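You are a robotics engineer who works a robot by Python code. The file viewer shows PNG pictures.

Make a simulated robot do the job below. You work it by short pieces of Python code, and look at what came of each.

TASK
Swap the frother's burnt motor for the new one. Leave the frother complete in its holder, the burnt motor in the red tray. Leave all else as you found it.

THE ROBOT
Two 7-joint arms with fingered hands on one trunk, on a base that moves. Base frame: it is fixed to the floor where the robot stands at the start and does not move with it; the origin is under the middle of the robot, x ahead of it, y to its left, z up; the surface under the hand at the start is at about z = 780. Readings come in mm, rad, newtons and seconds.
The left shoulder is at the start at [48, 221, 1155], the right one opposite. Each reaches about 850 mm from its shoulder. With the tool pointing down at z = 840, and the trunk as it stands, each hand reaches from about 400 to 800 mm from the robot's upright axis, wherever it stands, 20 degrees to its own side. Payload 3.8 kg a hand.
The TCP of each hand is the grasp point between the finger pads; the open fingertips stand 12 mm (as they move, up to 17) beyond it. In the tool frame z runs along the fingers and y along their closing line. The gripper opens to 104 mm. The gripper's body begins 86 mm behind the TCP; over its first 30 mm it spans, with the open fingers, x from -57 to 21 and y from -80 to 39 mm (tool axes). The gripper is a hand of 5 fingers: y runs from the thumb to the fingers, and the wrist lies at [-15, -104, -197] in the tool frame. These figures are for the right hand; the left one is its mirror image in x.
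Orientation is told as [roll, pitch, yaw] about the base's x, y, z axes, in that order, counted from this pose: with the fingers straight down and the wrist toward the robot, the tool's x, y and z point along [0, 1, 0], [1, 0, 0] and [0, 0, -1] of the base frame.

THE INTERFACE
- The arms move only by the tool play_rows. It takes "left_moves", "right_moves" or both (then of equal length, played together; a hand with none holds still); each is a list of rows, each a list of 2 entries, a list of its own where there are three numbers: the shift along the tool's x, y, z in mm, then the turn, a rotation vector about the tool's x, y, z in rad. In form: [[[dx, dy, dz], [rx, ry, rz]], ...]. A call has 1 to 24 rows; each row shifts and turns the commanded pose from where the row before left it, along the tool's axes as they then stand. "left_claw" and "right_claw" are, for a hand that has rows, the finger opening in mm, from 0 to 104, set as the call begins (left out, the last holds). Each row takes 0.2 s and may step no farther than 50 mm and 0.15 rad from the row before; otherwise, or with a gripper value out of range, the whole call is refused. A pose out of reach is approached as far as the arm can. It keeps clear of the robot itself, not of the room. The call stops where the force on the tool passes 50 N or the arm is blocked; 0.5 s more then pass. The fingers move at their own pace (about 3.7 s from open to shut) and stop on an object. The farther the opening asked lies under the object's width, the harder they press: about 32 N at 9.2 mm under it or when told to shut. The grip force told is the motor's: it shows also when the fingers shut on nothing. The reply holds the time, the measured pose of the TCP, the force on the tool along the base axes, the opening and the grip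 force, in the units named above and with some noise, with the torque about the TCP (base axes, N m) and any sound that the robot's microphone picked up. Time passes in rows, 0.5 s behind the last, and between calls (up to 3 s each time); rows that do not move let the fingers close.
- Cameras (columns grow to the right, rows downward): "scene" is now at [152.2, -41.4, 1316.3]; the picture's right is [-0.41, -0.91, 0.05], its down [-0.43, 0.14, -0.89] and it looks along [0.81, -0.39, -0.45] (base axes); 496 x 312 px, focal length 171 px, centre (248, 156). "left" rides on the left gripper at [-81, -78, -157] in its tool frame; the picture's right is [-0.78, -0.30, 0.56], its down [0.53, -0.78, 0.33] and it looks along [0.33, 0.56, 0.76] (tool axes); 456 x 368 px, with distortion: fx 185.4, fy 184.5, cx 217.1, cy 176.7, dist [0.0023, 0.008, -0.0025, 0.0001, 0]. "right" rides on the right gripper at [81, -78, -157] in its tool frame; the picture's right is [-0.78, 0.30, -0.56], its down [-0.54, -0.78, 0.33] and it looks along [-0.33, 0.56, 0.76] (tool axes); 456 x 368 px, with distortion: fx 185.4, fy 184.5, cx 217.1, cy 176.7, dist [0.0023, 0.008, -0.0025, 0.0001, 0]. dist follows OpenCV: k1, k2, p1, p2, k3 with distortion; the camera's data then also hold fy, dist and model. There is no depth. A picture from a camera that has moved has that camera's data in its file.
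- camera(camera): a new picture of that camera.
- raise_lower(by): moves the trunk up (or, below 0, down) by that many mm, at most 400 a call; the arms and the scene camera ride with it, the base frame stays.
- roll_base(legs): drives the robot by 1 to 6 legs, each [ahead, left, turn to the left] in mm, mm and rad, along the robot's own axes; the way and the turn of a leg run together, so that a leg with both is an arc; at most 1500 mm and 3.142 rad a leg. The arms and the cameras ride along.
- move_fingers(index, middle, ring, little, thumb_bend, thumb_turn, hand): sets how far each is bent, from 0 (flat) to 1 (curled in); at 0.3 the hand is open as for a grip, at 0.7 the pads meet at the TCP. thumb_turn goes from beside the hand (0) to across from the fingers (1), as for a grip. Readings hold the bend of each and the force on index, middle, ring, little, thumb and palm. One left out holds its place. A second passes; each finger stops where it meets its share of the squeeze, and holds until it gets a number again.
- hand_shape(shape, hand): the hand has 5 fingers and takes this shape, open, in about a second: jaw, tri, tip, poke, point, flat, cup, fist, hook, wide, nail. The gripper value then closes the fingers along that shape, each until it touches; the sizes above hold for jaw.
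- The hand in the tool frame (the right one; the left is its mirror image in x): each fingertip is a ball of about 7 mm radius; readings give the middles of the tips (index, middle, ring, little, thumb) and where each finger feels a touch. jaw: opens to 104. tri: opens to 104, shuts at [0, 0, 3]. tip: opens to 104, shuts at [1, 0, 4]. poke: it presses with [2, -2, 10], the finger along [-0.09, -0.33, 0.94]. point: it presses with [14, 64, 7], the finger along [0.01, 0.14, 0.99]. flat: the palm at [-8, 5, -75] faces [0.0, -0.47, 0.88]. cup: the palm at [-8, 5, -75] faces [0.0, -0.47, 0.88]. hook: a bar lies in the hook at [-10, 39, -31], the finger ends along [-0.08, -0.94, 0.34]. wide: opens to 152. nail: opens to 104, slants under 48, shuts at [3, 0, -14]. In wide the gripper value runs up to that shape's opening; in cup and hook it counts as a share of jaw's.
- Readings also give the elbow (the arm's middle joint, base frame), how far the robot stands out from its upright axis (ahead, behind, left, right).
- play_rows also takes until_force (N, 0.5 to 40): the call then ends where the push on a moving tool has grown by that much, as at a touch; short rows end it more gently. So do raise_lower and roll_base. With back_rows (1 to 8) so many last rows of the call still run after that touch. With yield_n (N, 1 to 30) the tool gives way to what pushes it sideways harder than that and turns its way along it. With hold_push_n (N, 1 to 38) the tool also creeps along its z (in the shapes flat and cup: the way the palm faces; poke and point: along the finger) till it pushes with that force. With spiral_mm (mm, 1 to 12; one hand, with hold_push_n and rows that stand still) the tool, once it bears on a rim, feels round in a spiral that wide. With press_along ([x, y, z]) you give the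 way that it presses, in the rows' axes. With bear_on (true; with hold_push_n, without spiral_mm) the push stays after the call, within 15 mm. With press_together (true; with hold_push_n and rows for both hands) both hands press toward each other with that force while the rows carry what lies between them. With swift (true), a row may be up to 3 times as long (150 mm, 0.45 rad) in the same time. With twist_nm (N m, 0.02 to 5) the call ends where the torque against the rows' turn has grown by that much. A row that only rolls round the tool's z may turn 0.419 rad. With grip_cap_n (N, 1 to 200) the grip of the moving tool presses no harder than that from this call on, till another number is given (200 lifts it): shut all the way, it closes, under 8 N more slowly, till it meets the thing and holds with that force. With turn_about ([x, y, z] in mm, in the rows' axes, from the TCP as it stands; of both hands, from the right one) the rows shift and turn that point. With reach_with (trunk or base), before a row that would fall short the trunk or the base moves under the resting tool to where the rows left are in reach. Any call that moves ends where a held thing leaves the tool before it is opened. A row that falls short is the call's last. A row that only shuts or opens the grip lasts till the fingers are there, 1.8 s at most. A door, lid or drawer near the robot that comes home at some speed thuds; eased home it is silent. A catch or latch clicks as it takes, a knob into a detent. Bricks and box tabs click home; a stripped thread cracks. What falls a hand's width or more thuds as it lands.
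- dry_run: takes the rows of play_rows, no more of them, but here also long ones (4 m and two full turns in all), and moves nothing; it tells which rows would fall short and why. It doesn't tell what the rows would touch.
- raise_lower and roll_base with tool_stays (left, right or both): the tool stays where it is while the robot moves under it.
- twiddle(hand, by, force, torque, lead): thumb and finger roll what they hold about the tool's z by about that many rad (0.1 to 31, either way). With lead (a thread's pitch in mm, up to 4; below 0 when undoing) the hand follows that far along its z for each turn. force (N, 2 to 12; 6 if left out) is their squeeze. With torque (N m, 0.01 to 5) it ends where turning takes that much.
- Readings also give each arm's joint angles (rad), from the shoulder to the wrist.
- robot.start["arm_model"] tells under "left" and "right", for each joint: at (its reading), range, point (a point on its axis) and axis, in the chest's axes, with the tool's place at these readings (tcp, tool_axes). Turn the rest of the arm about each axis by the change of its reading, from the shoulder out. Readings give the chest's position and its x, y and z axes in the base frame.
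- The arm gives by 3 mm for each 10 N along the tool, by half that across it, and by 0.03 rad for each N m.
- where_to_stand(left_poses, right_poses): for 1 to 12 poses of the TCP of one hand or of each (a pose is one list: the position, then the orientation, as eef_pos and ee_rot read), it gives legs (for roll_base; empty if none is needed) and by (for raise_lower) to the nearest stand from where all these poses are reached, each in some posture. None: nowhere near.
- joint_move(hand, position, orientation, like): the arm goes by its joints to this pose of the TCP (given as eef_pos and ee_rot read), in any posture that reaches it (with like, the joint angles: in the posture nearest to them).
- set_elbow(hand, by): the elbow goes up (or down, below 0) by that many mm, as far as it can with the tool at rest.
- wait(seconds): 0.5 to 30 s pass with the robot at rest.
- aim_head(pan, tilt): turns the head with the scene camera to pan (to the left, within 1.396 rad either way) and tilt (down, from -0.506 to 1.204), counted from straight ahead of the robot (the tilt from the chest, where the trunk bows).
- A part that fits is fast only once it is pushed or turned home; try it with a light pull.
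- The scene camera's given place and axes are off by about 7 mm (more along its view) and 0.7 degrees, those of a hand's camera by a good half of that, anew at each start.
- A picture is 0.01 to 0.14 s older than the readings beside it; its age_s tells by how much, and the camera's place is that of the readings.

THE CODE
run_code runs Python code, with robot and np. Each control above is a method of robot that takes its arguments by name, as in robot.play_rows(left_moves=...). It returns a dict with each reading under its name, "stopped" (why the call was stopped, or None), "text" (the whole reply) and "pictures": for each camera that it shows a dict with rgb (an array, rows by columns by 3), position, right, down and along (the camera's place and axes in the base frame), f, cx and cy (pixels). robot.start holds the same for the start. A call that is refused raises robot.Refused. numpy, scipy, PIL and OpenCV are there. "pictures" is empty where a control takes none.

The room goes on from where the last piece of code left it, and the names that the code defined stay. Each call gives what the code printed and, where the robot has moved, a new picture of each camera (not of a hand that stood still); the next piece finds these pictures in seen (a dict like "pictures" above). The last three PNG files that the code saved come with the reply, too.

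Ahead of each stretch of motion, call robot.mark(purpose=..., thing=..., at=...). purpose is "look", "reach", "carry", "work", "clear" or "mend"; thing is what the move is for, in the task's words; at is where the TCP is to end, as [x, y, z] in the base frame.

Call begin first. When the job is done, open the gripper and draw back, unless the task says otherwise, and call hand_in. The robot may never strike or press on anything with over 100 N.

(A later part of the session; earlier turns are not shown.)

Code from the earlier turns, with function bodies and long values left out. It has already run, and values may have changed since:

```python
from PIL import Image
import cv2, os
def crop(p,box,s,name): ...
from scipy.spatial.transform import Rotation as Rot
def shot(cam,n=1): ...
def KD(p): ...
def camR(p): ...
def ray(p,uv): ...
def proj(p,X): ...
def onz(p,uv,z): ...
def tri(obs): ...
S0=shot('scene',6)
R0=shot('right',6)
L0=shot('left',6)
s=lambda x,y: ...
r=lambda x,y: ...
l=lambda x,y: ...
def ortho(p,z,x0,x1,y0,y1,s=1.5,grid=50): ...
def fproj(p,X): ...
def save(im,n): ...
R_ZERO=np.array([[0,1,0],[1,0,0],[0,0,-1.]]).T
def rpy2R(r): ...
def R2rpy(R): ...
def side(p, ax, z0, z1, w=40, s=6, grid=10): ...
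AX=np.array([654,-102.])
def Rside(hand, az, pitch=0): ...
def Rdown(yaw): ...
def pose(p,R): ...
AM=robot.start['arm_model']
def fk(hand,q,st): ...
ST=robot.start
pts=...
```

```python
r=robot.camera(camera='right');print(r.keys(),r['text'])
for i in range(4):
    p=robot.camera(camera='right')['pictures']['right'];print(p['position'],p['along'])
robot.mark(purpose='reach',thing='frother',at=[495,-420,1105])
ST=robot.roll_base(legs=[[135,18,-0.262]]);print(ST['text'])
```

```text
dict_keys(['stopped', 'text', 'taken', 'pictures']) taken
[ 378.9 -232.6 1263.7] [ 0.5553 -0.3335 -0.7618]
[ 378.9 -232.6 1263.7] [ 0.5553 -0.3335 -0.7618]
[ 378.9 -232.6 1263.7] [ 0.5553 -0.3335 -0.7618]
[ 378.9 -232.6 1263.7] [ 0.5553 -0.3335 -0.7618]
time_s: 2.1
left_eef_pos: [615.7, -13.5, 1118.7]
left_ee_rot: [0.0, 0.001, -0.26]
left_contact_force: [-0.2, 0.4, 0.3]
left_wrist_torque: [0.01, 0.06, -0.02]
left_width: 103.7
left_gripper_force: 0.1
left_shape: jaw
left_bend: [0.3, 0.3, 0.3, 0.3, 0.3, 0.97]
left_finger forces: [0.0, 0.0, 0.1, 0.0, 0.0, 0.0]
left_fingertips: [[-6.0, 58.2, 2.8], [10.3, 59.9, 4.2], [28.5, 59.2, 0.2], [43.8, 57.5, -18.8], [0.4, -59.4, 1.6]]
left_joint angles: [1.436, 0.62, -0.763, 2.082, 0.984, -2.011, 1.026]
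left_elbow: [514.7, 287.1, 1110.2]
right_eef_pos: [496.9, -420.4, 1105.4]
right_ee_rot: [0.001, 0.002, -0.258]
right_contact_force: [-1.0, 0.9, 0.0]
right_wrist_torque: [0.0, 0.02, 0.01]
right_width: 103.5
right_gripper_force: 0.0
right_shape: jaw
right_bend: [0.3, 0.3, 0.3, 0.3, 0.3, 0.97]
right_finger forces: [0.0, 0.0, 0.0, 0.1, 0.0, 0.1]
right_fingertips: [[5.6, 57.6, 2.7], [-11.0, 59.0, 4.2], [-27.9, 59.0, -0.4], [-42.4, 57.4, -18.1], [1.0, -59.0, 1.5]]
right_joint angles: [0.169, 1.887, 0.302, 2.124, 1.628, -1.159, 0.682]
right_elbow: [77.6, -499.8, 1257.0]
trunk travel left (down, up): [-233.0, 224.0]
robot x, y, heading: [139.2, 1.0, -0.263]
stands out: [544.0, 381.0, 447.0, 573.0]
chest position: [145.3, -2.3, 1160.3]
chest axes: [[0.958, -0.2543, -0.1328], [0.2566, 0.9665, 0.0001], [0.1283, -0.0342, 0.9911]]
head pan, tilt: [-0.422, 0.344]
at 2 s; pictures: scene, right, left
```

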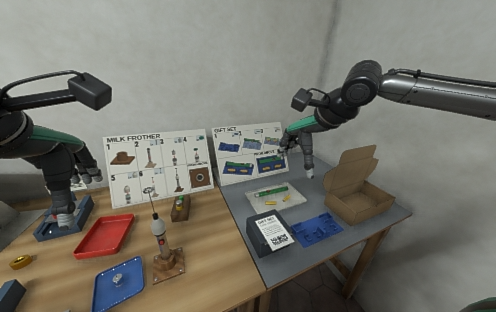

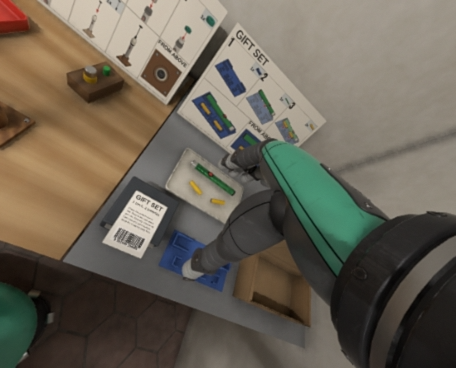

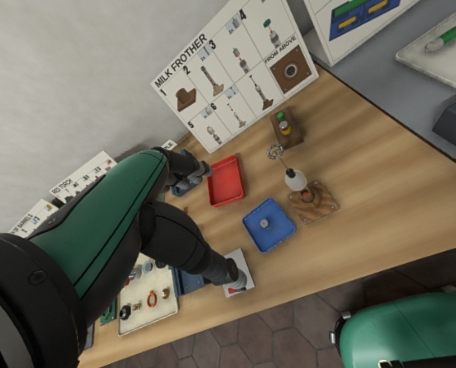

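```python
S1=shot('scene',6);R1=shot('right',6);L1=shot('left',6);ST1=ST
def rect(p,c,W=1200,H=800):
    M=cv2.getPerspectiveTransform(np.float32(c),np.float32([[0,0],[W,0],[W,H],[0,H]]));return cv2.warpPerspective(p['rgb'],M,(W,H),flags=cv2.INTER_LANCZOS4)
crop(L1,(150,0,325,155),7,'a.png')
crop(S1,(100,125,215,290),7,'b.png')
from scipy.spatial.transform import Slerp
from scipy.interpolate import PchipInterpolator
def cur(h): return np.array(ST[h+'_eef_pos'],float),rpy2R(ST[h+'_ee_rot'])
CMD={h:cur(h) for h in ('left','right')}
def path(h,wps,step=30,ang=0.12,n=None,ease=True):
    p0,Ra=CMD[h];Ps=[p0];Rs=[Ra]
    for p,R in wps: Ps.append(np.array(p,float));Rs.append(Rs[-1] if R is None else R)
    d=[max(np.linalg.norm(Ps[i+1]-Ps[i])/step,Rot.from_matrix(Rs[i].T@Rs[i+1]).magnitude()/ang,1e-3) for i in range(len(wps))]
    t=np.r_[0,np.cumsum(d)]
    if n is None: n=int(np.ceil(t[-1]*(1.2 if ease else 1)-1e-6))
    u=np.arange(1,n+1)/n
    if ease and n>3: u=0.6*u+0.4*(3*u**2-2*u**3)
    u=np.clip(u*t[-1],0,t[-1])
    PP=PchipInterpolator(t,np.array(Ps))(u);RR=Slerp(t,Rot.from_matrix(Rs))(u).as_matrix()
    return list(zip(PP,RR))
def torows(h,poses):
    p,R=CMD[h];rows=[]
    for q,Q in poses:
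        rows.append([[float(v) for v in R.T@(q-p)],[float(v) for v in Rot.from_matrix(R.T@Q).as_rotvec()]]);p,R=q,Q
    return rows
def brief(r,hands=('left','right')):
    print('t',r.get('time_s'),'stopped:',r['stopped'],{k:v for k,v in r.items() if k not in robot.start})
    for h in hands:
        print(' ',h,r[h+'_eef_pos'],r[h+'_ee_rot'],'F',r[h+'_contact_force'],'T',r[h+'_wrist_torque'],'w',r[h+'_width'],'g',r[h+'_gripper_force'],'ff',r[h+'_finger forces'])
def build(left,right,still=0):
    n=max(len(x) for x in (left,right) if x is not None)+still;kw={};end={}
    for h,x in (('left',left),('right',right)):
        if x is not None:
            x=list(x);last=x[-1] if x else CMD[h];x=x+[last]*(n-len(x));kw[h+'_moves']=torows(h,x);end[h]=last
    return kw,end
def dry(left=None,right=None):
    kw,_=build(left,right);print(robot.dry_run(**kw)['text'])
def go(left=None,right=None,still=0,**o):
    global ST
    kw,end=build(left,right,still);r=robot.play_rows(**kw,**o);ST=r
    for h in end:
        CMD[h]=cur(h) if (r['stopped'] or 'hold_push_n' in o or 'yield_n' in o) else end[h]
    brief(r,list(end))
    for h in end: print('   err',h,(cur(h)[0]-end[h][0]).round(1),Rot.from_matrix(cur(h)[1]@end[h][1].T).as_rotvec().round(3),'q',r[h+'_joint angles'],'elbow',r[h+'_elbow'])
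    return r
RW=Rside('right',65,15)
HUB=np.array([654,-102,984.])
pre=HUB-75*RW[:,2]
pp=path('right',[(pre,RW)]);print(len(pp),pre)
dry(right=pp)
dry(right=pp+[(HUB,RW)])
for k,X in dict(top=[654,-102,1065],hub=[654,-102,991],NL=[632.3,-61.1,792],NR=[614.8,-124,793],FR=[678.8,-142.1,793]).items(): print(k,proj(L1,X),proj(S1,X))
save(np.hstack([side(p,AX,770,1090,45,4) for p in (L1,S1)]),'c.png')
```

```text
14 [ 623.38365797 -167.65695735 1003.41142838]
every row is in reach
right fingertips at the last pose, as now bent (base frame): [[677.0, -188.0, 1009.0], [677.0, -192.0, 993.0], [673.0, -199.0, 977.0], [662.0, -219.0, 968.0], [570.0, -141.0, 1004.0]]
every row is in reach
right fingertips at the last pose, as now bent (base frame): [[708.0, -123.0, 990.0], [708.0, -126.0, 973.0], [704.0, -134.0, 958.0], [693.0, -153.0, 948.0], [601.0, -75.0, 984.0]]
top [[275.18079756 151.16316026]] [[143.85119471 188.8724365 ]]
hub [[289.90367958 171.51621268]] [[150.46797834 213.24122128]]
NL [[305.11284025 218.84562931]] [[150.44157657 278.39586568]]
NR [[332.54445833 205.81395352]] [[175.9803171  269.07055491]]
FR [[315.43804406 182.21142749]] [[174.96312135 248.92924147]]
at 2 s; pictures: scene, a.png, b.png, c.png
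```

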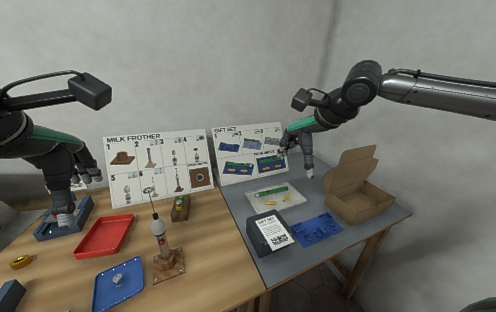

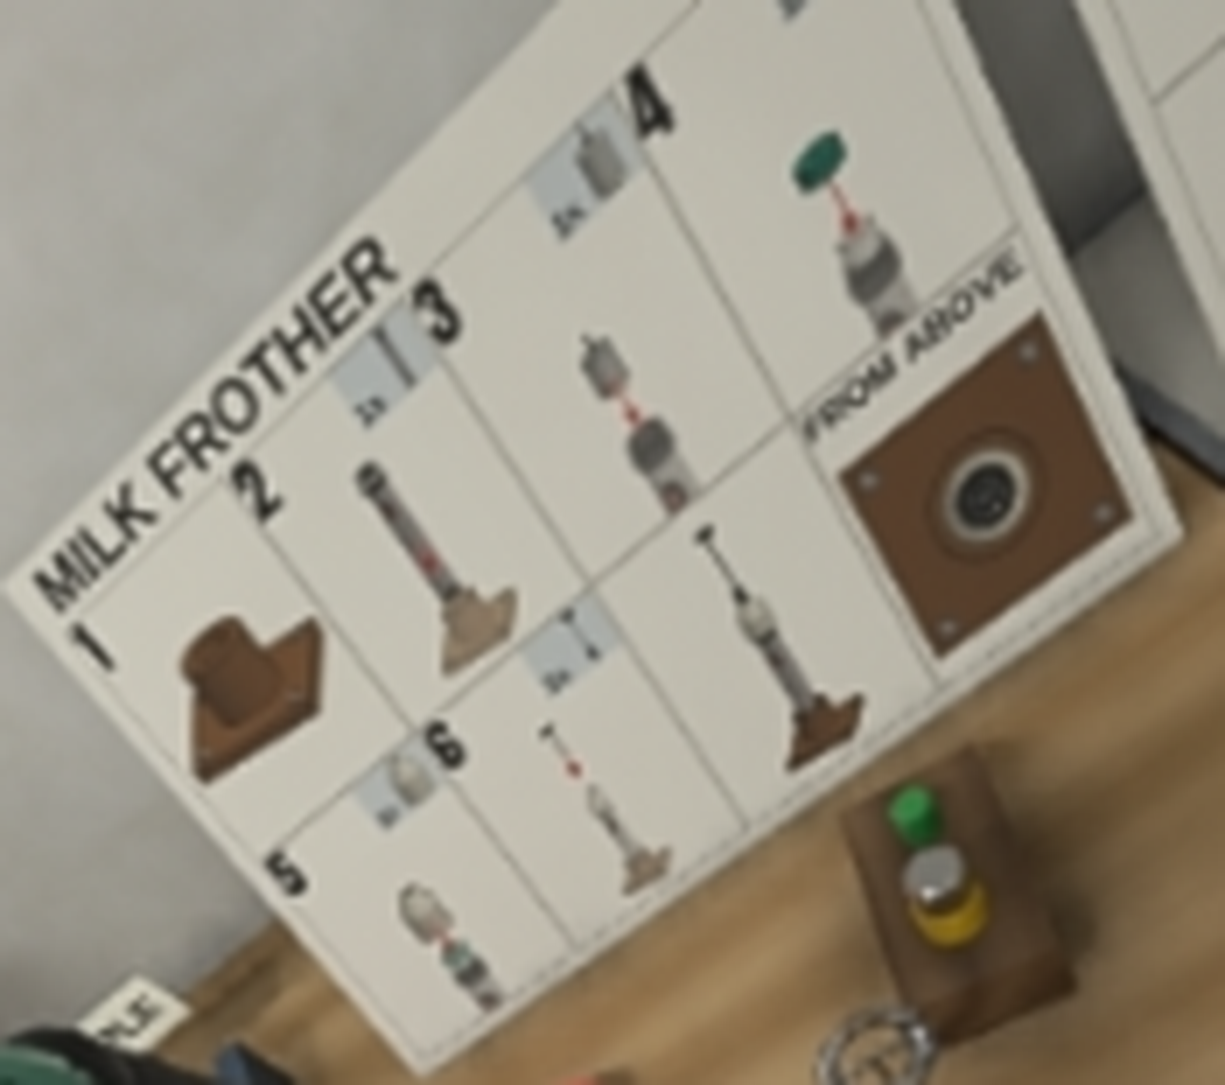

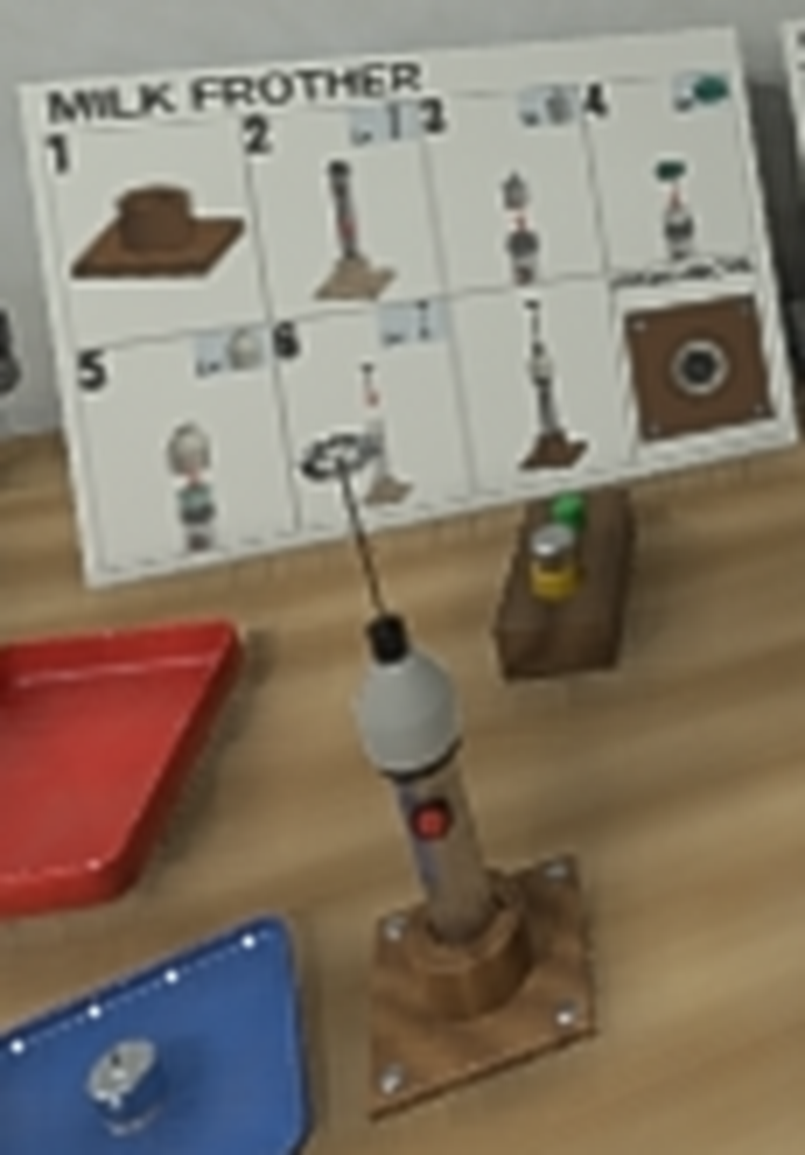

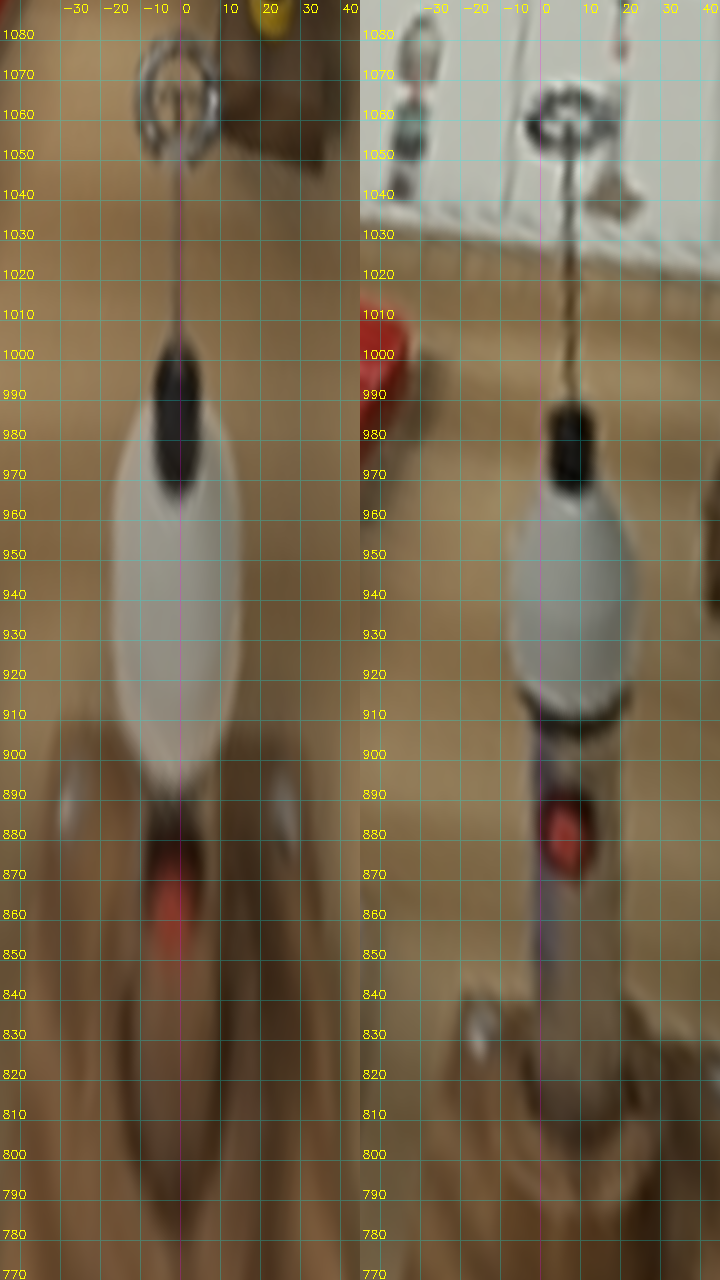

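```python
robot.mark(purpose='reach',thing="frother's whisk",at=[float(v) for v in HUB])
ST=robot.hand_shape(shape='tip',hand='right');print(ST['right_fingertips'],ST['right_bend'])
go(right=pp,right_claw=40)
print(ST['right_fingertips'],ST['right_bend'],ST['chest position'])
R2=shot('right',6);L2=shot('left',4);S2=shot('scene',4);ST2=ST
crop(R2,(0,0,456,368),3,'a.png')
save(np.hstack([side(p,AX,770,1090,45,4) for p in (R2,L2,S2)]),'c.png')
```

```text
[[1.1, 57.5, 3.0], [-9.2, -3.9, -42.4], [-25.9, -8.1, -50.4], [-37.5, -8.8, -56.1], [1.0, -59.0, 1.5]] [0.31, 0.9, 0.92, 0.92, 0.3, 0.97]
t 7.2 stopped: None {"right joints allow a turn about the tool's z of": [2.443, -1.396]}
  right [624.0, -167.3, 1004.5] [1.31, 0.002, -0.436] F [-0.4, 0.8, -1.0] T [-0.01, 0.01, -0.03] w 41.5 g 0.0 ff [0.0, 0.0, 0.0, 0.1, 0.0, 0.0]
   err right [0.6 0.4 1.1] [0.002 0.001 0.   ] q [-0.824, 2.368, 0.485, 2.147, 2.304, 0.62, 0.932] elbow [261.4, -464.6, 1262.0]
[[-0.5, 26.6, 3.5], [-9.6, -4.1, -47.1], [-25.3, -7.7, -54.6], [-36.9, -8.0, -61.7], [-0.1, -27.8, 2.9]] [0.54, 0.93, 0.95, 0.96, 0.54, 1.0] [144.4, -2.3, 1162.5]
at 7 s; pictures: scene, right, a.png, c.png
```

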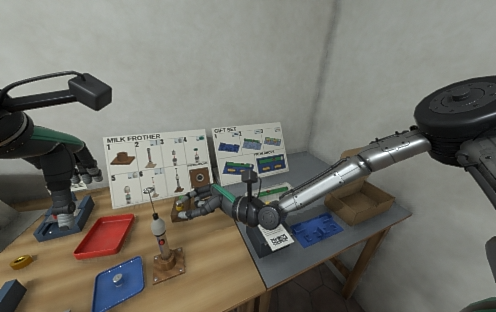

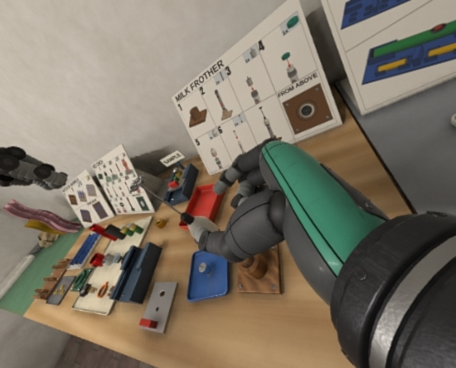

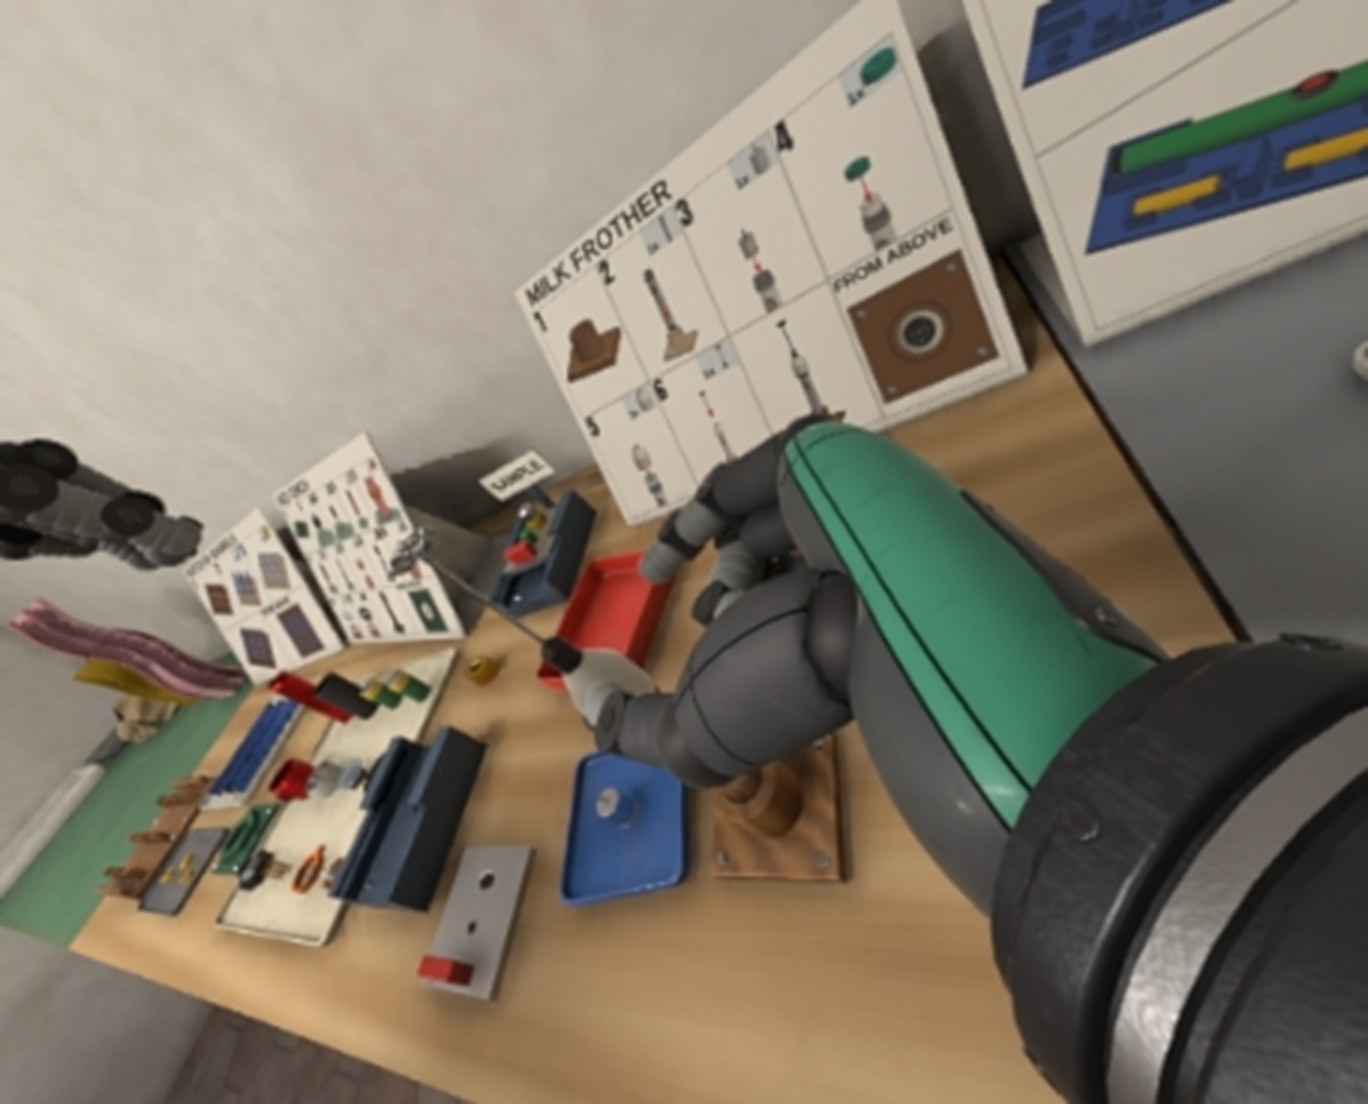

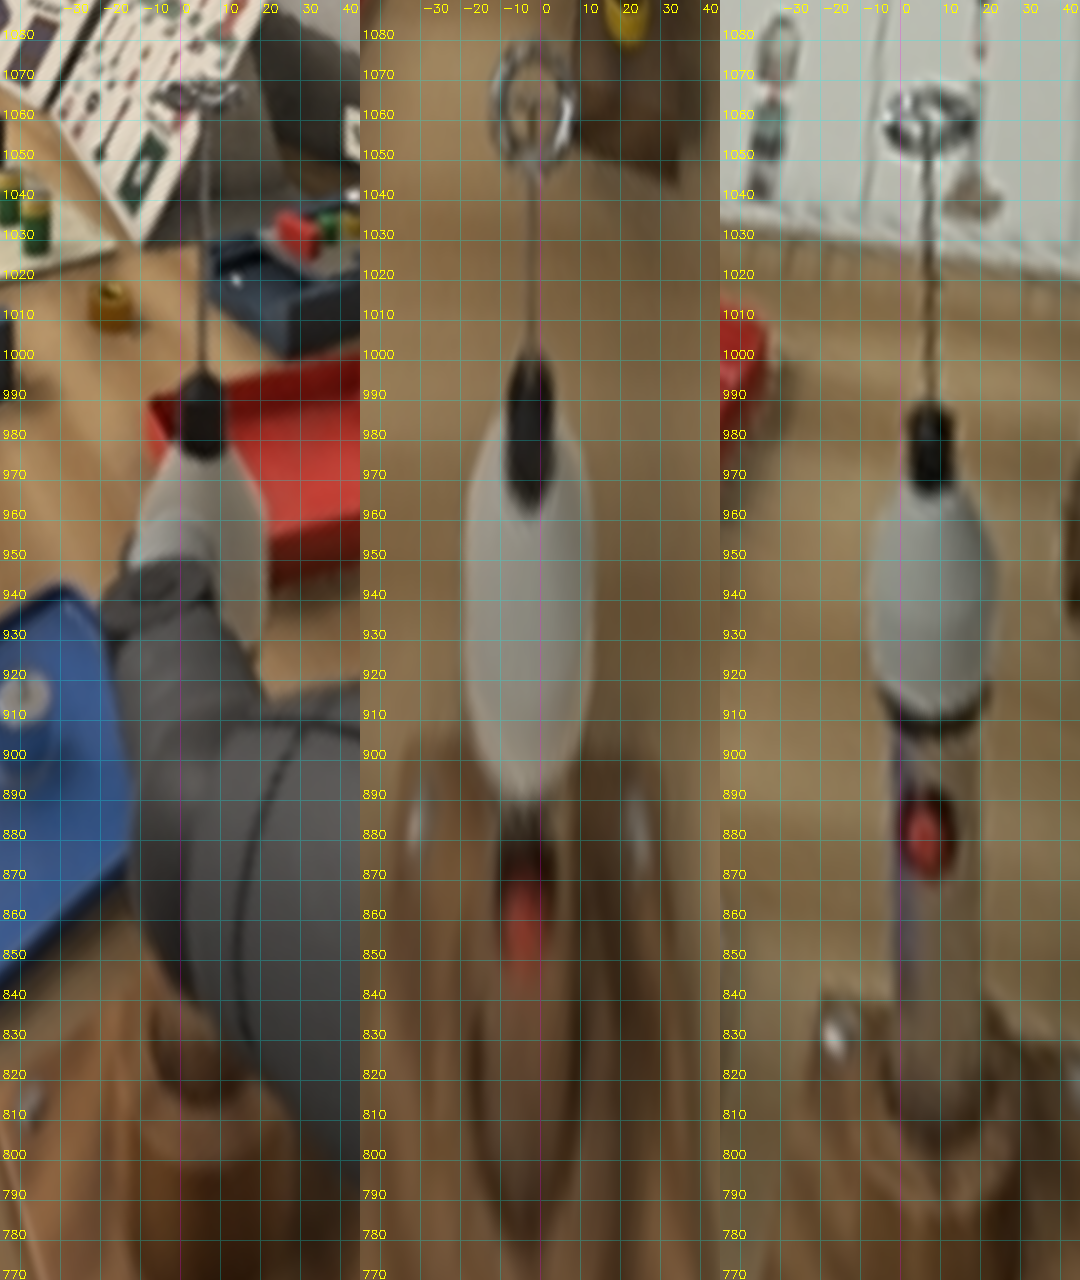

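```python
print(L1['position'],L2['position'],ST1['left_eef_pos'],ST2['left_eef_pos'],S1['position'],S2['position'])
g=lambda p:cv2.cvtColor(p['rgb'],cv2.COLOR_RGB2GRAY).astype(np.float32)
print(cv2.phaseCorrelate(g(L1)[20:250,180:420],g(L2)[20:250,180:420]))
for p,st,h in ((L0,robot.start,'left'),(L1,ST1,'left'),(L2,ST2,'left'),(R0,robot.start,'right'),(R1,ST1,'right'),(R2,ST2,'right')):
    Rt=rpy2R(st[h+'_ee_rot']);print(h,(Rt.T@(p['position']-st[h+'_eef_pos'])).round(1),(Rt.T@p['along']).round(4),(Rt.T@p['right']).round(4))
l=lambda x,y:(150+x/7-.5,y/7-.5); s=lambda x,y:(100+x/7-.5,125+y/7-.5); r=lambda x,y:(x/3-.5,y/3-.5)
cs=[]
for a,b,c in [(l(869,479),s(641,324),r(863,315)),(l(1029,349),s(743,310),r(957,267)),(l(1103,513),s(757,410),r(987,351)),(l(948,628),s(655,427),r(890,388)),(l(418,1073),s(88,588),r(628,526)),(l(2,588),s(18,85),r(516,292))]:
    X=tri([(L1,a),(S1,b),(R2,c)]);print(X);cs.append(X[0])
cs=np.array(cs);c0=cs.mean(0);nC=np.linalg.svd(cs-c0)[2][2];nC*=-np.sign(nC[0]);print(c0,nC)
```

```text
[ 522.4  -70.7 1276.5] [ 520.2  -69.5 1277.3] [615.7, -13.5, 1118.7] [615.4, -11.8, 1119.2] [ 273.3  -79.3 1316.1] [ 272.   -78.7 1316.8]
((0.0571188045555715, -0.004671692303432451), 0.7884235582749048)
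left [ -80.7  -76.1 -157.2] [0.3325 0.5558 0.762 ] [-0.7775 -0.2958  0.5551]
left [ -79.3  -75.6 -157.7] [0.3321 0.5557 0.7622] [-0.7775 -0.2962  0.5547]
left [ -80.2  -77.2 -158.1] [0.3352 0.5556 0.7609] [-0.7757 -0.2956  0.5575]
right [  80.3  -77.1 -158.5] [-0.3343  0.5553  0.7615] [-0.7751  0.2975 -0.5572]
right [  80.8  -76.8 -157.8] [-0.3364  0.5563  0.7599] [-0.776   0.2933 -0.5585]
right [  81.7  -78.  -157.3] [-0.3359  0.556   0.7604] [-0.7746  0.2963 -0.5587]
(array([ 979.3, -320.2,  872.8]), [4.9, 6.6, 4.0])
(array([ 967.1, -392.8,  866.5]), [3.6, 4.4, 4.6])
(array([ 933.2, -382.2,  803.3]), [4.2, 4.8, 5.2])
(array([ 941.2, -307.8,  816.1]), [5.8, 7.9, 6.3])
(array([1020.9,    4.2,  790.7]), [5.7, 11.4, 6.9])
(array([1159.2,  -39. , 1047.2]), [4.8, 7.2, 6.9])
[1000.15       -239.63333333  866.1       ] [-0.83951876  0.21535989  0.49882699]
at 7 s; pictures: none, as the robot has not moved
```

```python
from scipy.optimize import least_squares
from scipy.sparse import lil_matrix
def orth(M): U,_,V=np.linalg.svd(M);return U@V
MNT={'right':(np.array([80.7,-77.5,-157.4]),orth(np.array([[-.7757,.2960,-.5570],[-.535,-.7767,.3325],[-.3345,.5557,.7611]]).T))}
Mx=np.diag([-1,1,1.]);MNT['left']=(Mx@MNT['right'][0],Mx@MNT['right'][1]@Mx)
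COR={c:np.zeros(6) for c in ('left','right','scene')}
PICS={}
def reg(name,p,cam,st):
    pos=np.array(p['position'],float);R=orth(camR(p).T)
    if cam!='scene':
        Rt=rpy2R(st[cam+'_ee_rot']);pos=(pos+st[cam+'_eef_pos']+Rt@MNT[cam][0])/2;R=orth(R+Rt@MNT[cam][1])
    q={k:v for k,v in p.items() if k!='all'};q.update(cam=cam,pos0=pos,R0=R,d=np.zeros(6),st=st,name=name,gray=g(p));PICS[name]=q;upd(q);return q
def posecam(q,c,d):
    return q['pos0']+q['R0']@(c[:3]+d[:3]),q['R0']@Rot.from_rotvec(c[3:]+d[3:]).as_matrix()
def upd(q):
    pos,R=posecam(q,COR[q['cam']],q['d']);q['position']=pos;q['right'],q['down'],q['along']=R.T
for n,p,c,st in [('L0',L0,'left',robot.start),('R0',R0,'right',robot.start),('S0',S0,'scene',robot.start),('L1',L1,'left',ST1),('R1',R1,'right',ST1),('S1',S1,'scene',ST1),('L2',L2,'left',ST2),('R2',R2,'right',ST2),('S2',S2,'scene',ST2)]: reg(n,p,c,st)
def onplane(p,uv,c,n): o,d=ray(p,uv);return o+d*((c-o)@n)/(d@n)
FE=[]
def addf(ref,uv,c,n,half,tag):
    FE.append(dict(ref=ref,uv=np.array(uv,float),X=onplane(PICS[ref],uv,np.array(c,float),n),n=n,half=half,obs={ref:np.array(uv,float)},tag=tag))
UP=np.array([0,0,1.])
for xy in [(250,695),(400,520),(620,390),(850,230),(440,945),(600,820),(770,660),(985,495),(869,479),(1029,349),(1103,513),(948,628),(90,565),(200,455),(350,285),(258,490),(430,310),(650,105),(95,650),(283,875),(440,745)]: addf('L1',l(*xy),c0,nC,22,'card')
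for uv in [(305,219),(332,205.5),(314.5,181.5),(288.5,196)]: addf('L1',uv,[0,0,792],UP,7,'screw')
for xy in [(486,879),(472,927)]: addf('R2',r(*xy),[0,0,784],UP,14,'plate')
def patch(p,X,n,half,res):
    a=np.cross(n,[0,1,0.]);a/=np.linalg.norm(a);b=np.cross(n,a);k=int(round(half/res));t=np.arange(-k,k+1)*res
    A,B=np.meshgrid(t,t);uv=fproj(p,X+A.reshape(-1,1)*a+B.reshape(-1,1)*b).reshape(len(t),len(t),2).astype(np.float32)
    return cv2.remap(p['gray'],uv[...,0],uv[...,1],cv2.INTER_CUBIC,borderMode=cv2.BORDER_REPLICATE),a,b
def track(name,search=14,thr=.85):
    p=PICS[name];cnt=0;H,W=p['gray'].shape
    for f in FE:
        if f['ref']==name or f.get('manual'): continue
        f['obs'].pop(name,None)
        X=onplane(PICS[f['ref']],f['uv'],f['X'],f['n']);u=fproj(p,X)[0]
        if (X-p['position'])@p['along']<50 or not(8<u[0]<W-8 and 8<u[1]<H-8): continue
        res=.5 if f['half']<15 else 1.
        T,a,b=patch(PICS[f['ref']],X,f['n'],f['half'],res);I,_,_=patch(p,X,f['n'],f['half']+search,res)
        T=cv2.GaussianBlur(T,(0,0),1.5);I=cv2.GaussianBlur(I,(0,0),1.5)
        m=cv2.matchTemplate(I,T,cv2.TM_CCOEFF_NORMED);j,i=np.unravel_index(m.argmax(),m.shape)
        if m[j,i]<(thr-.12 if f['tag']=='screw' else thr) or min(i,j)==0 or max(i,j)==len(m)-1: continue
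        sub=lambda a,b,c:.5*(a-c)/(a-2*b+c);k=(len(m)-1)/2
        Y=X+res*(a*(i+sub(*m[j,i-1:i+2])-k)+b*(j+sub(*m[j-1:j+2,i])-k))
        f['obs'][name]=fproj(p,Y)[0];cnt+=1
    return cnt
def BA(verbose=True):
    names=list(PICS);cams=list(COR);F=[f for f in FE if len(f['obs'])>1]
    sc=np.array([1,1,1,1e-3,1e-3,1e-3])
    x0=np.r_[np.concatenate([COR[c]/sc for c in cams]),np.concatenate([PICS[n]['d']/sc for n in names]),np.concatenate([f['X'] for f in F])]
    o=18+6*len(names);idx={n:[i for i,f in enumerate(F) if n in f['obs']] for n in names};ob={n:np.array([F[i]['obs'][n] for i in idx[n]]).reshape(-1,2) for n in names}
    def fun(x,parts=False):
        X=x[o:].reshape(-1,3);rs=[]
        for k,n in enumerate(names):
            q=PICS[n];ci=cams.index(q['cam']);pos,R=posecam(q,x[6*ci:6*ci+6]*sc,x[18+6*k:24+6*k]*sc)
            qq=dict(f=q['f'],fy=q.get('fy',q['f']),cx=q['cx'],cy=q['cy'],dist=q.get('dist',np.zeros(5)),position=pos,right=R[:,0],down=R[:,1],along=R[:,2])
            rs.append(((fproj(qq,X[idx[n]])-ob[n])/.2).ravel() if idx[n] else np.zeros(0))
        if parts: return rs
        pr=np.concatenate([x[6*i:6*i+6]/(np.array([5,5,7,10,10,10]) if c=='scene' else np.array([2.5,2.5,3.5,5,5,5])) for i,c in enumerate(cams)])
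        return np.r_[np.concatenate(rs),pr,(x[18:o].reshape(-1,6)/np.array([.7,.7,.7,1.2,1.2,1.2])).ravel()]
    m=len(fun(x0));Sp=lil_matrix((m,len(x0)),dtype=int);row=0
    for k,n in enumerate(names):
        ci=cams.index(PICS[n]['cam'])
        for i in idx[n]:
            Sp[row:row+2,6*ci:6*ci+6]=1;Sp[row:row+2,18+6*k:24+6*k]=1;Sp[row:row+2,o+3*i:o+3*i+3]=1;row+=2
    for i in range(o): Sp[row+i,i]=1
    from scipy.optimize._numdiff import approx_derivative,group_columns
    gr=group_columns(Sp);x=x0
    for it in range(12):
        rr=fun(x);J=approx_derivative(fun,x,method='2-point',sparsity=(Sp,gr),abs_step=1e-4).toarray();w=np.ones(m);w[:row]=1/(1+(rr[:row]/(2 if it>3 else 20))**2)
        Hh=J.T@(J*w[:,None])+1e-9*np.eye(len(x));x=x-np.linalg.solve(Hh,J.T@(w*rr))
    sd=np.sqrt(np.diag(np.linalg.inv(Hh)))
    for i,c in enumerate(cams):
        COR[c]=x[6*i:6*i+6]*sc
        if verbose: print(c,x[6*i:6*i+6].round(1),'sd',sd[6*i:6*i+6].round(1))
    for k,n in enumerate(names): PICS[n]['d']=x[18+6*k:24+6*k]*sc;upd(PICS[n])
    for i,f in enumerate(F): f['X']=x[o+3*i:o+3*i+3]
    if verbose: print({n:(len(idx[n]),round(float(np.median(np.abs(e))*.2),2)) for n,e in list(zip(names,fun(x,True)))[-12:] if len(e)})
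print([track(n,24,.8) for n in PICS]);BA()
Xc=np.array([f['X'] for f in FE if f['tag']=='card']);c0=Xc.mean(0);nC=np.linalg.svd(Xc-c0)[2][2];nC*=-np.sign(nC[0]);print(nC,((Xc-c0)@nC).round(1))
for f in FE:
    if f['tag']=='card': f['n']=nC
print([track(n,8) for n in PICS]);BA()
for f in FE[-6:]: print(f['X'].round(1),list(f['obs']))
save(np.hstack([side(PICS[n],AX,890,1090,22,5) for n in ('L0','R0','L2','R2','S2')]),'c.png')
```

```text
[13, 19, 25, 0, 9, 24, 25, 24, 22]
left [ 2.7 -1.9  1.7  5.4  1.8 -4.3] sd [1.6 1.6 1.8 2.5 2.8 2.1]
right [ 0.9  3.   0.1 -2.2  2.9 -2.2] sd [1.3 1.3 1.6 1.9 2.2 2.3]
scene [-2.  -0.3  1.  -1.3 -4.4 15.3] sd [1.8 2.6 1.9 2.8 2.2 2.9]
{'L0': (13, 0.05), 'R0': (19, 0.05), 'S0': (25, 0.07), 'L1': (25, 0.03), 'R1': (9, 0.04), 'S1': (24, 0.04), 'L2': (25, 0.03), 'R2': (26, 0.03), 'S2': (22, 0.04)}
[-0.82909923  0.25148804  0.49934781] [ 0.2 -0.6 -0.1 -0.2 -0.2  0.3  0.3  0.1 -1.1  1.2  0.8 -1.   0.1  0.2
  0.2  0.5 -0.4 -0.5  0.3 -0.2 -0. ]
[13, 18, 23, 0, 9, 23, 25, 23, 20]
left [ 2.6 -1.4  1.7  5.8  2.3 -4.3] sd [1.6 1.6 1.8 2.5 2.8 2.1]
right [ 1.3  3.1 -0.3 -2.6  2.3 -2.3] sd [1.3 1.3 1.6 1.9 2.2 2.3]
scene [-2.  -0.6  1.1 -1.6 -4.2 14.9] sd [1.8 2.6 1.9 2.9 2.2 2.9]
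{'L0': (13, 0.03), 'R0': (18, 0.03), 'S0': (23, 0.07), 'L1': (25, 0.03), 'R1': (9, 0.03), 'S1': (23, 0.03), 'L2': (25, 0.02), 'R2': (25, 0.02), 'S2': (20, 0.04)}
[632.6 -66.1 793.5] ['L1', 'L0', 'R0', 'S0', 'S1', 'L2', 'R2']
[ 616.9 -128.4  791.2] ['L1', 'L2', 'R2']
[ 682.  -146.   792.7] ['L1', 'L0', 'R0', 'S0', 'R1', 'S1', 'L2', 'S2']
[700.  -78.5 792.1] ['L1', 'L0', 'S0', 'S1', 'L2', 'S2']
[677.  161.8 788.8] ['R2', 'L0']
[644.9 169.3 788.4] ['R2', 'L0']
at 7 s; pictures: c.png
```

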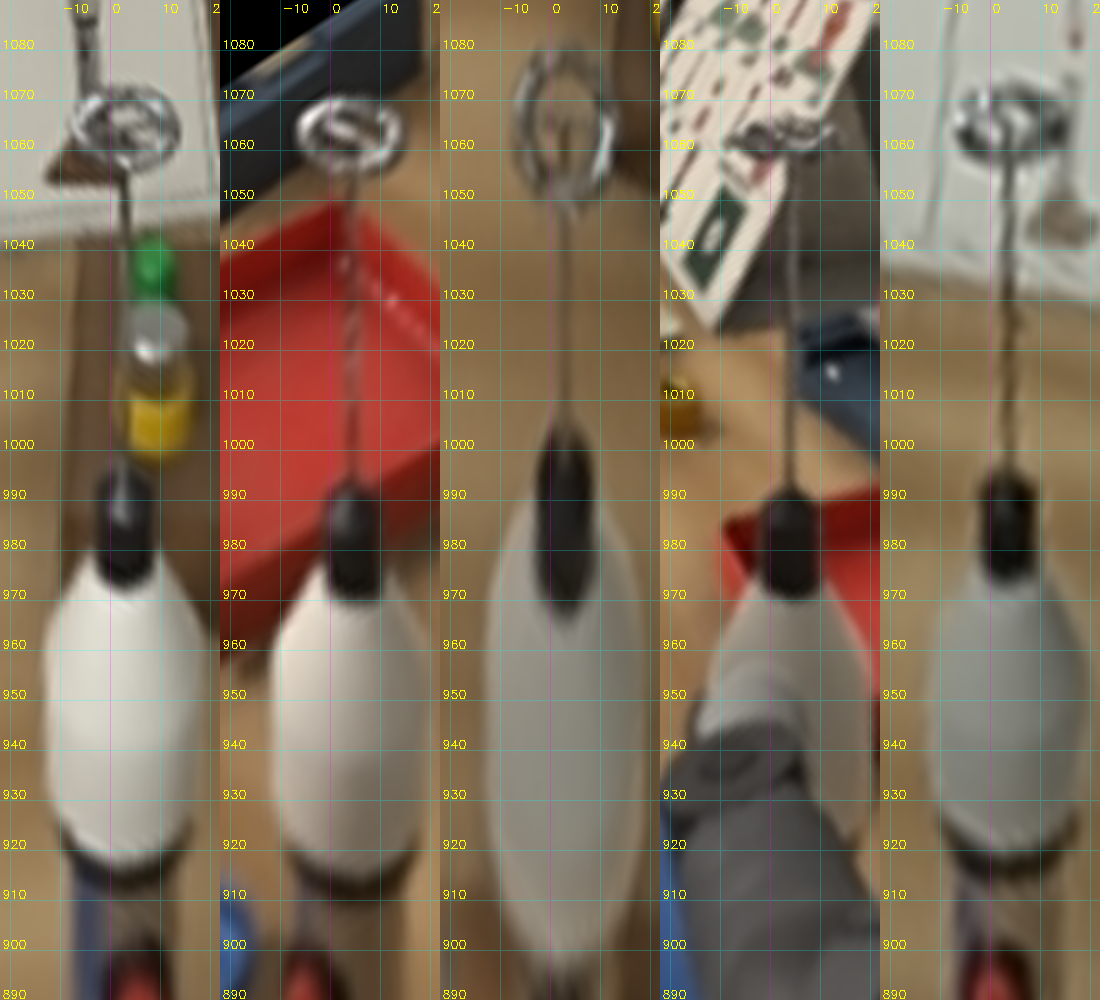

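```python
def sideuv(p,ax,u,z):
    ax=np.array(ax[:2],float);d=ax-p['position'][:2];d/=np.linalg.norm(d);return fproj(p,np.array([ax[0]+u*d[1],ax[1]-u*d[0],z]))[0]
def manual(tag,obs):
    X=tri([(PICS[n],uv) for n,uv in obs.items()]);print(tag,X);FE.append(dict(ref=None,X=X[0],obs=obs,tag=tag,manual=True))
manual('hub',{n:sideuv(PICS[n],AX,u,z) for n,u,z in [('L0',2.9,984.3),('R0',4.5,982),('L2',3,986),('R2',4.2,981.5),('S2',3.3,984.8)]})
manual('ring',{n:sideuv(PICS[n],AX,u,z) for n,u,z in [('L0',3.2,1064.5),('R0',4,1063),('L2',3,1064.5),('R2',3.5,1062.5),('S2',4,1065)]})
BA();print([f['X'].round(1) for f in FE[-2:]])
def view(p,c,half=30,N=600,up=UP):
    # virtual camera at p looking straight at c; half = half width in mm at c
    o=p['position'];d=np.array(c,float)-o;D=np.linalg.norm(d);d/=D;rt=np.cross(d,up);rt/=np.linalg.norm(rt);dn=np.cross(d,rt)
    t=(np.arange(N)-N/2)*2*half/N;A,B=np.meshgrid(t,t)
    uv=fproj(p,np.array(c,float)+A.reshape(-1,1)*rt+B.reshape(-1,1)*dn).reshape(N,N,2).astype(np.float32)
    im=cv2.remap(p['rgb'],uv[...,0],uv[...,1],cv2.INTER_CUBIC)
    return dict(rgb=im,position=o,right=rt,down=dn,along=d,f=D*N/2/half,cx=N/2,cy=N/2)
def gam(v,gm=.7): v['rgb']=(255*(v['rgb']/255.)**gm).astype(np.uint8);return v
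def ball(v,X,rad,col=(0,255,0)):
    u=fproj(v,X)[0];rr=v['f']*rad/np.linalg.norm(X-v['position']);cv2.circle(v['rgb'],tuple(int(round(a*16)) for a in u),int(rr*16),col,1,cv2.LINE_AA,4)
def ring(v,X,rad,n=UP,col=(255,255,0)):
    a=np.cross(n,[0.3,1,0.1]);a/=np.linalg.norm(a);b=np.cross(n,a);t=np.linspace(0,2*np.pi,49)[:,None]
    for u in fproj(v,np.array(X,float)+rad*(np.cos(t)*a+np.sin(t)*b)): cv2.circle(v['rgb'],tuple(int(round(x)) for x in u),1,col,-1)
def tipsW(p,h,own=None):
    st=p['st'];Rt=rpy2R(st[h+'_ee_rot']);t=np.array(st[h+'_eef_pos'])
    if p['cam']==h: t,Rt=toolof(p)
    return t+np.array(st[h+'_fingertips'])@Rt.T
def toolof(p):
    pos,R=posecam(p,np.zeros(6),p['d']);m=MNT[p['cam']];Rt=R@m[1].T;return pos-Rt@m[0],Rt
out=[]
for n,h,ids,half in [('R2','right',[0,4],45),('L2','right',[0,4],45),('R1','right',[4],25),('L1','left',[4],25),('L1','left',[0],25),('R2','left',[0],25)]:
    T=tipsW(PICS[n],h);v=gam(view(PICS[n],T[ids].mean(0),half,450))
    for i in ids: ball(v,T[i],7)
    out.append(v['rgb'])
save(np.vstack([np.hstack(out[:3]),np.hstack(out[3:])]),'a.png')
```

```text
hub (array([ 655.6, -105.7,  982.2]), [0.7, 0.4, 0.6, 0.4, 0.8])
ring (array([ 654.8, -105.8, 1063.3]), [0.4, 0.3, 0.9, 0.3, 0.9])
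left [ 2.2 -2.6  1.3  4.   3.2 -4. ] sd [1.3 1.4 1.5 1.5 2.5 2. ]
right [ 0.8  3.  -0.4 -2.8  2.9 -2.4] sd [1.  1.2 1.5 1.5 1.9 2.1]
scene [-2.   0.7  1.6 -0.2 -4.4 15. ] sd [1.4 1.4 1.8 1.8 1.8 2.5]
{'L0': (15, 0.06), 'R0': (20, 0.04), 'S0': (23, 0.07), 'L1': (25, 0.03), 'R1': (9, 0.02), 'S1': (23, 0.04), 'L2': (27, 0.02), 'R2': (27, 0.03), 'S2': (22, 0.04)}
[array([ 655.4, -106. ,  982.5]), array([ 654.7, -105.9, 1063.5])]
at 7 s; pictures: a.png
```

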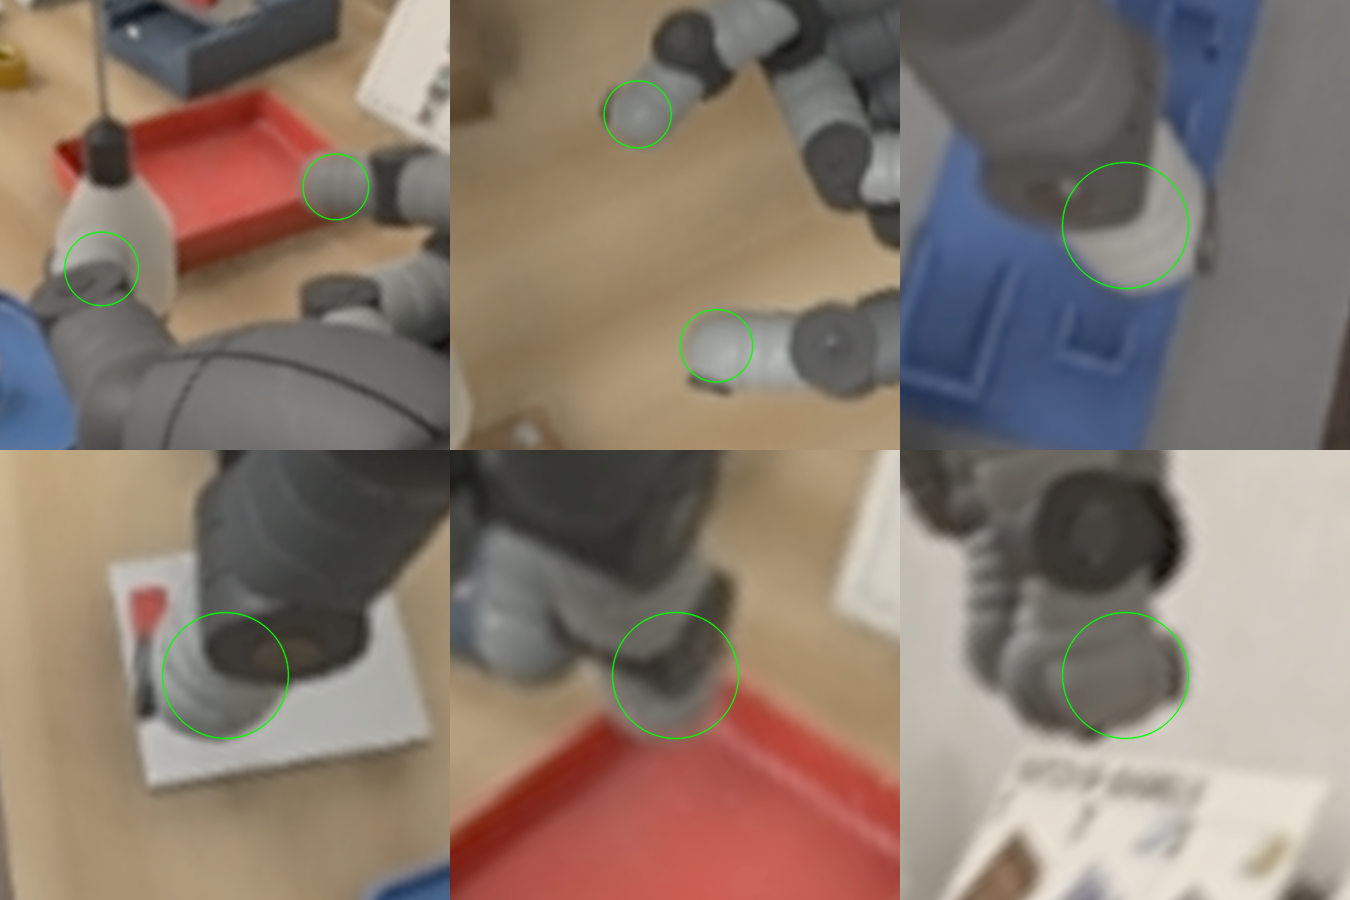

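```python
NP=[2]
def snap(cams=('left','right'),n=5,ba=True):
    NP[0]+=1;out=[]
    for c in cams:
        nm=c[0].upper()+str(NP[0]);reg(nm,shot(c,n),c,ST);track(nm,8);out.append(PICS[nm])
    if ba: BA(False)
    print('pics',[(p['name'],sum(p['name'] in f['obs'] for f in FE)) for p in out]);return out
def tile(vs,name,cols=2):
    ims=[v['rgb'] if isinstance(v,dict) else v for v in vs]
    while len(ims)%cols: ims.append(np.zeros_like(ims[0]))
    save(np.vstack([np.hstack(ims[i:i+cols]) for i in range(0,len(ims),cols)]),name)
HUB=np.array([655.5,-106,983.]);AX=HUB[:2].copy()
tg=HUB-RW@[0.5,0,4]
go(right=path('right',[(tg,RW)],step=16),right_claw=22)
print(ST['right_fingertips'])
L,R=snap()
vs=[]
for p in (L,R):
    v=gam(view(p,HUB,35,650));T=tipsW(p,'right');ball(v,T[0],7);ball(v,T[4],7);vs.append(v)
print(tipsW(R,'right')[[0,4]].mean(0),FE[-2]['X'])
tile(vs,'a.png')
```

```text
t 9.0 stopped: None {"right joints allow a turn about the tool's z of": [0.349, -0.524]}
  right [651.7, -109.4, 985.3] [1.31, 0.001, -0.434] F [0.3, -0.3, 0.6] T [0.0, -0.02, -0.02] w 20.2 g 0.0 ff [0.0, 0.0, 0.1, 0.0, 0.0, 0.0]
   err right [-2.1  0.2  1.7] [0.001 0.    0.002] q [-1.018, 2.531, 0.674, 2.044, 2.508, 0.682, 0.773] elbow [317.1, -433.9, 1234.1]
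[[0.6, 17.9, 4.1], [-9.6, -4.1, -47.1], [-25.3, -7.7, -54.6], [-36.1, -8.1, -60.6], [0.5, -19.5, 3.5]]
pics [('L3', 24), ('R3', 24)]
[ 653.3517454  -105.27055476  984.66255256] [ 654.80067082 -106.20097015  983.0495333 ]
at 9 s; pictures: scene, right, a.png
```

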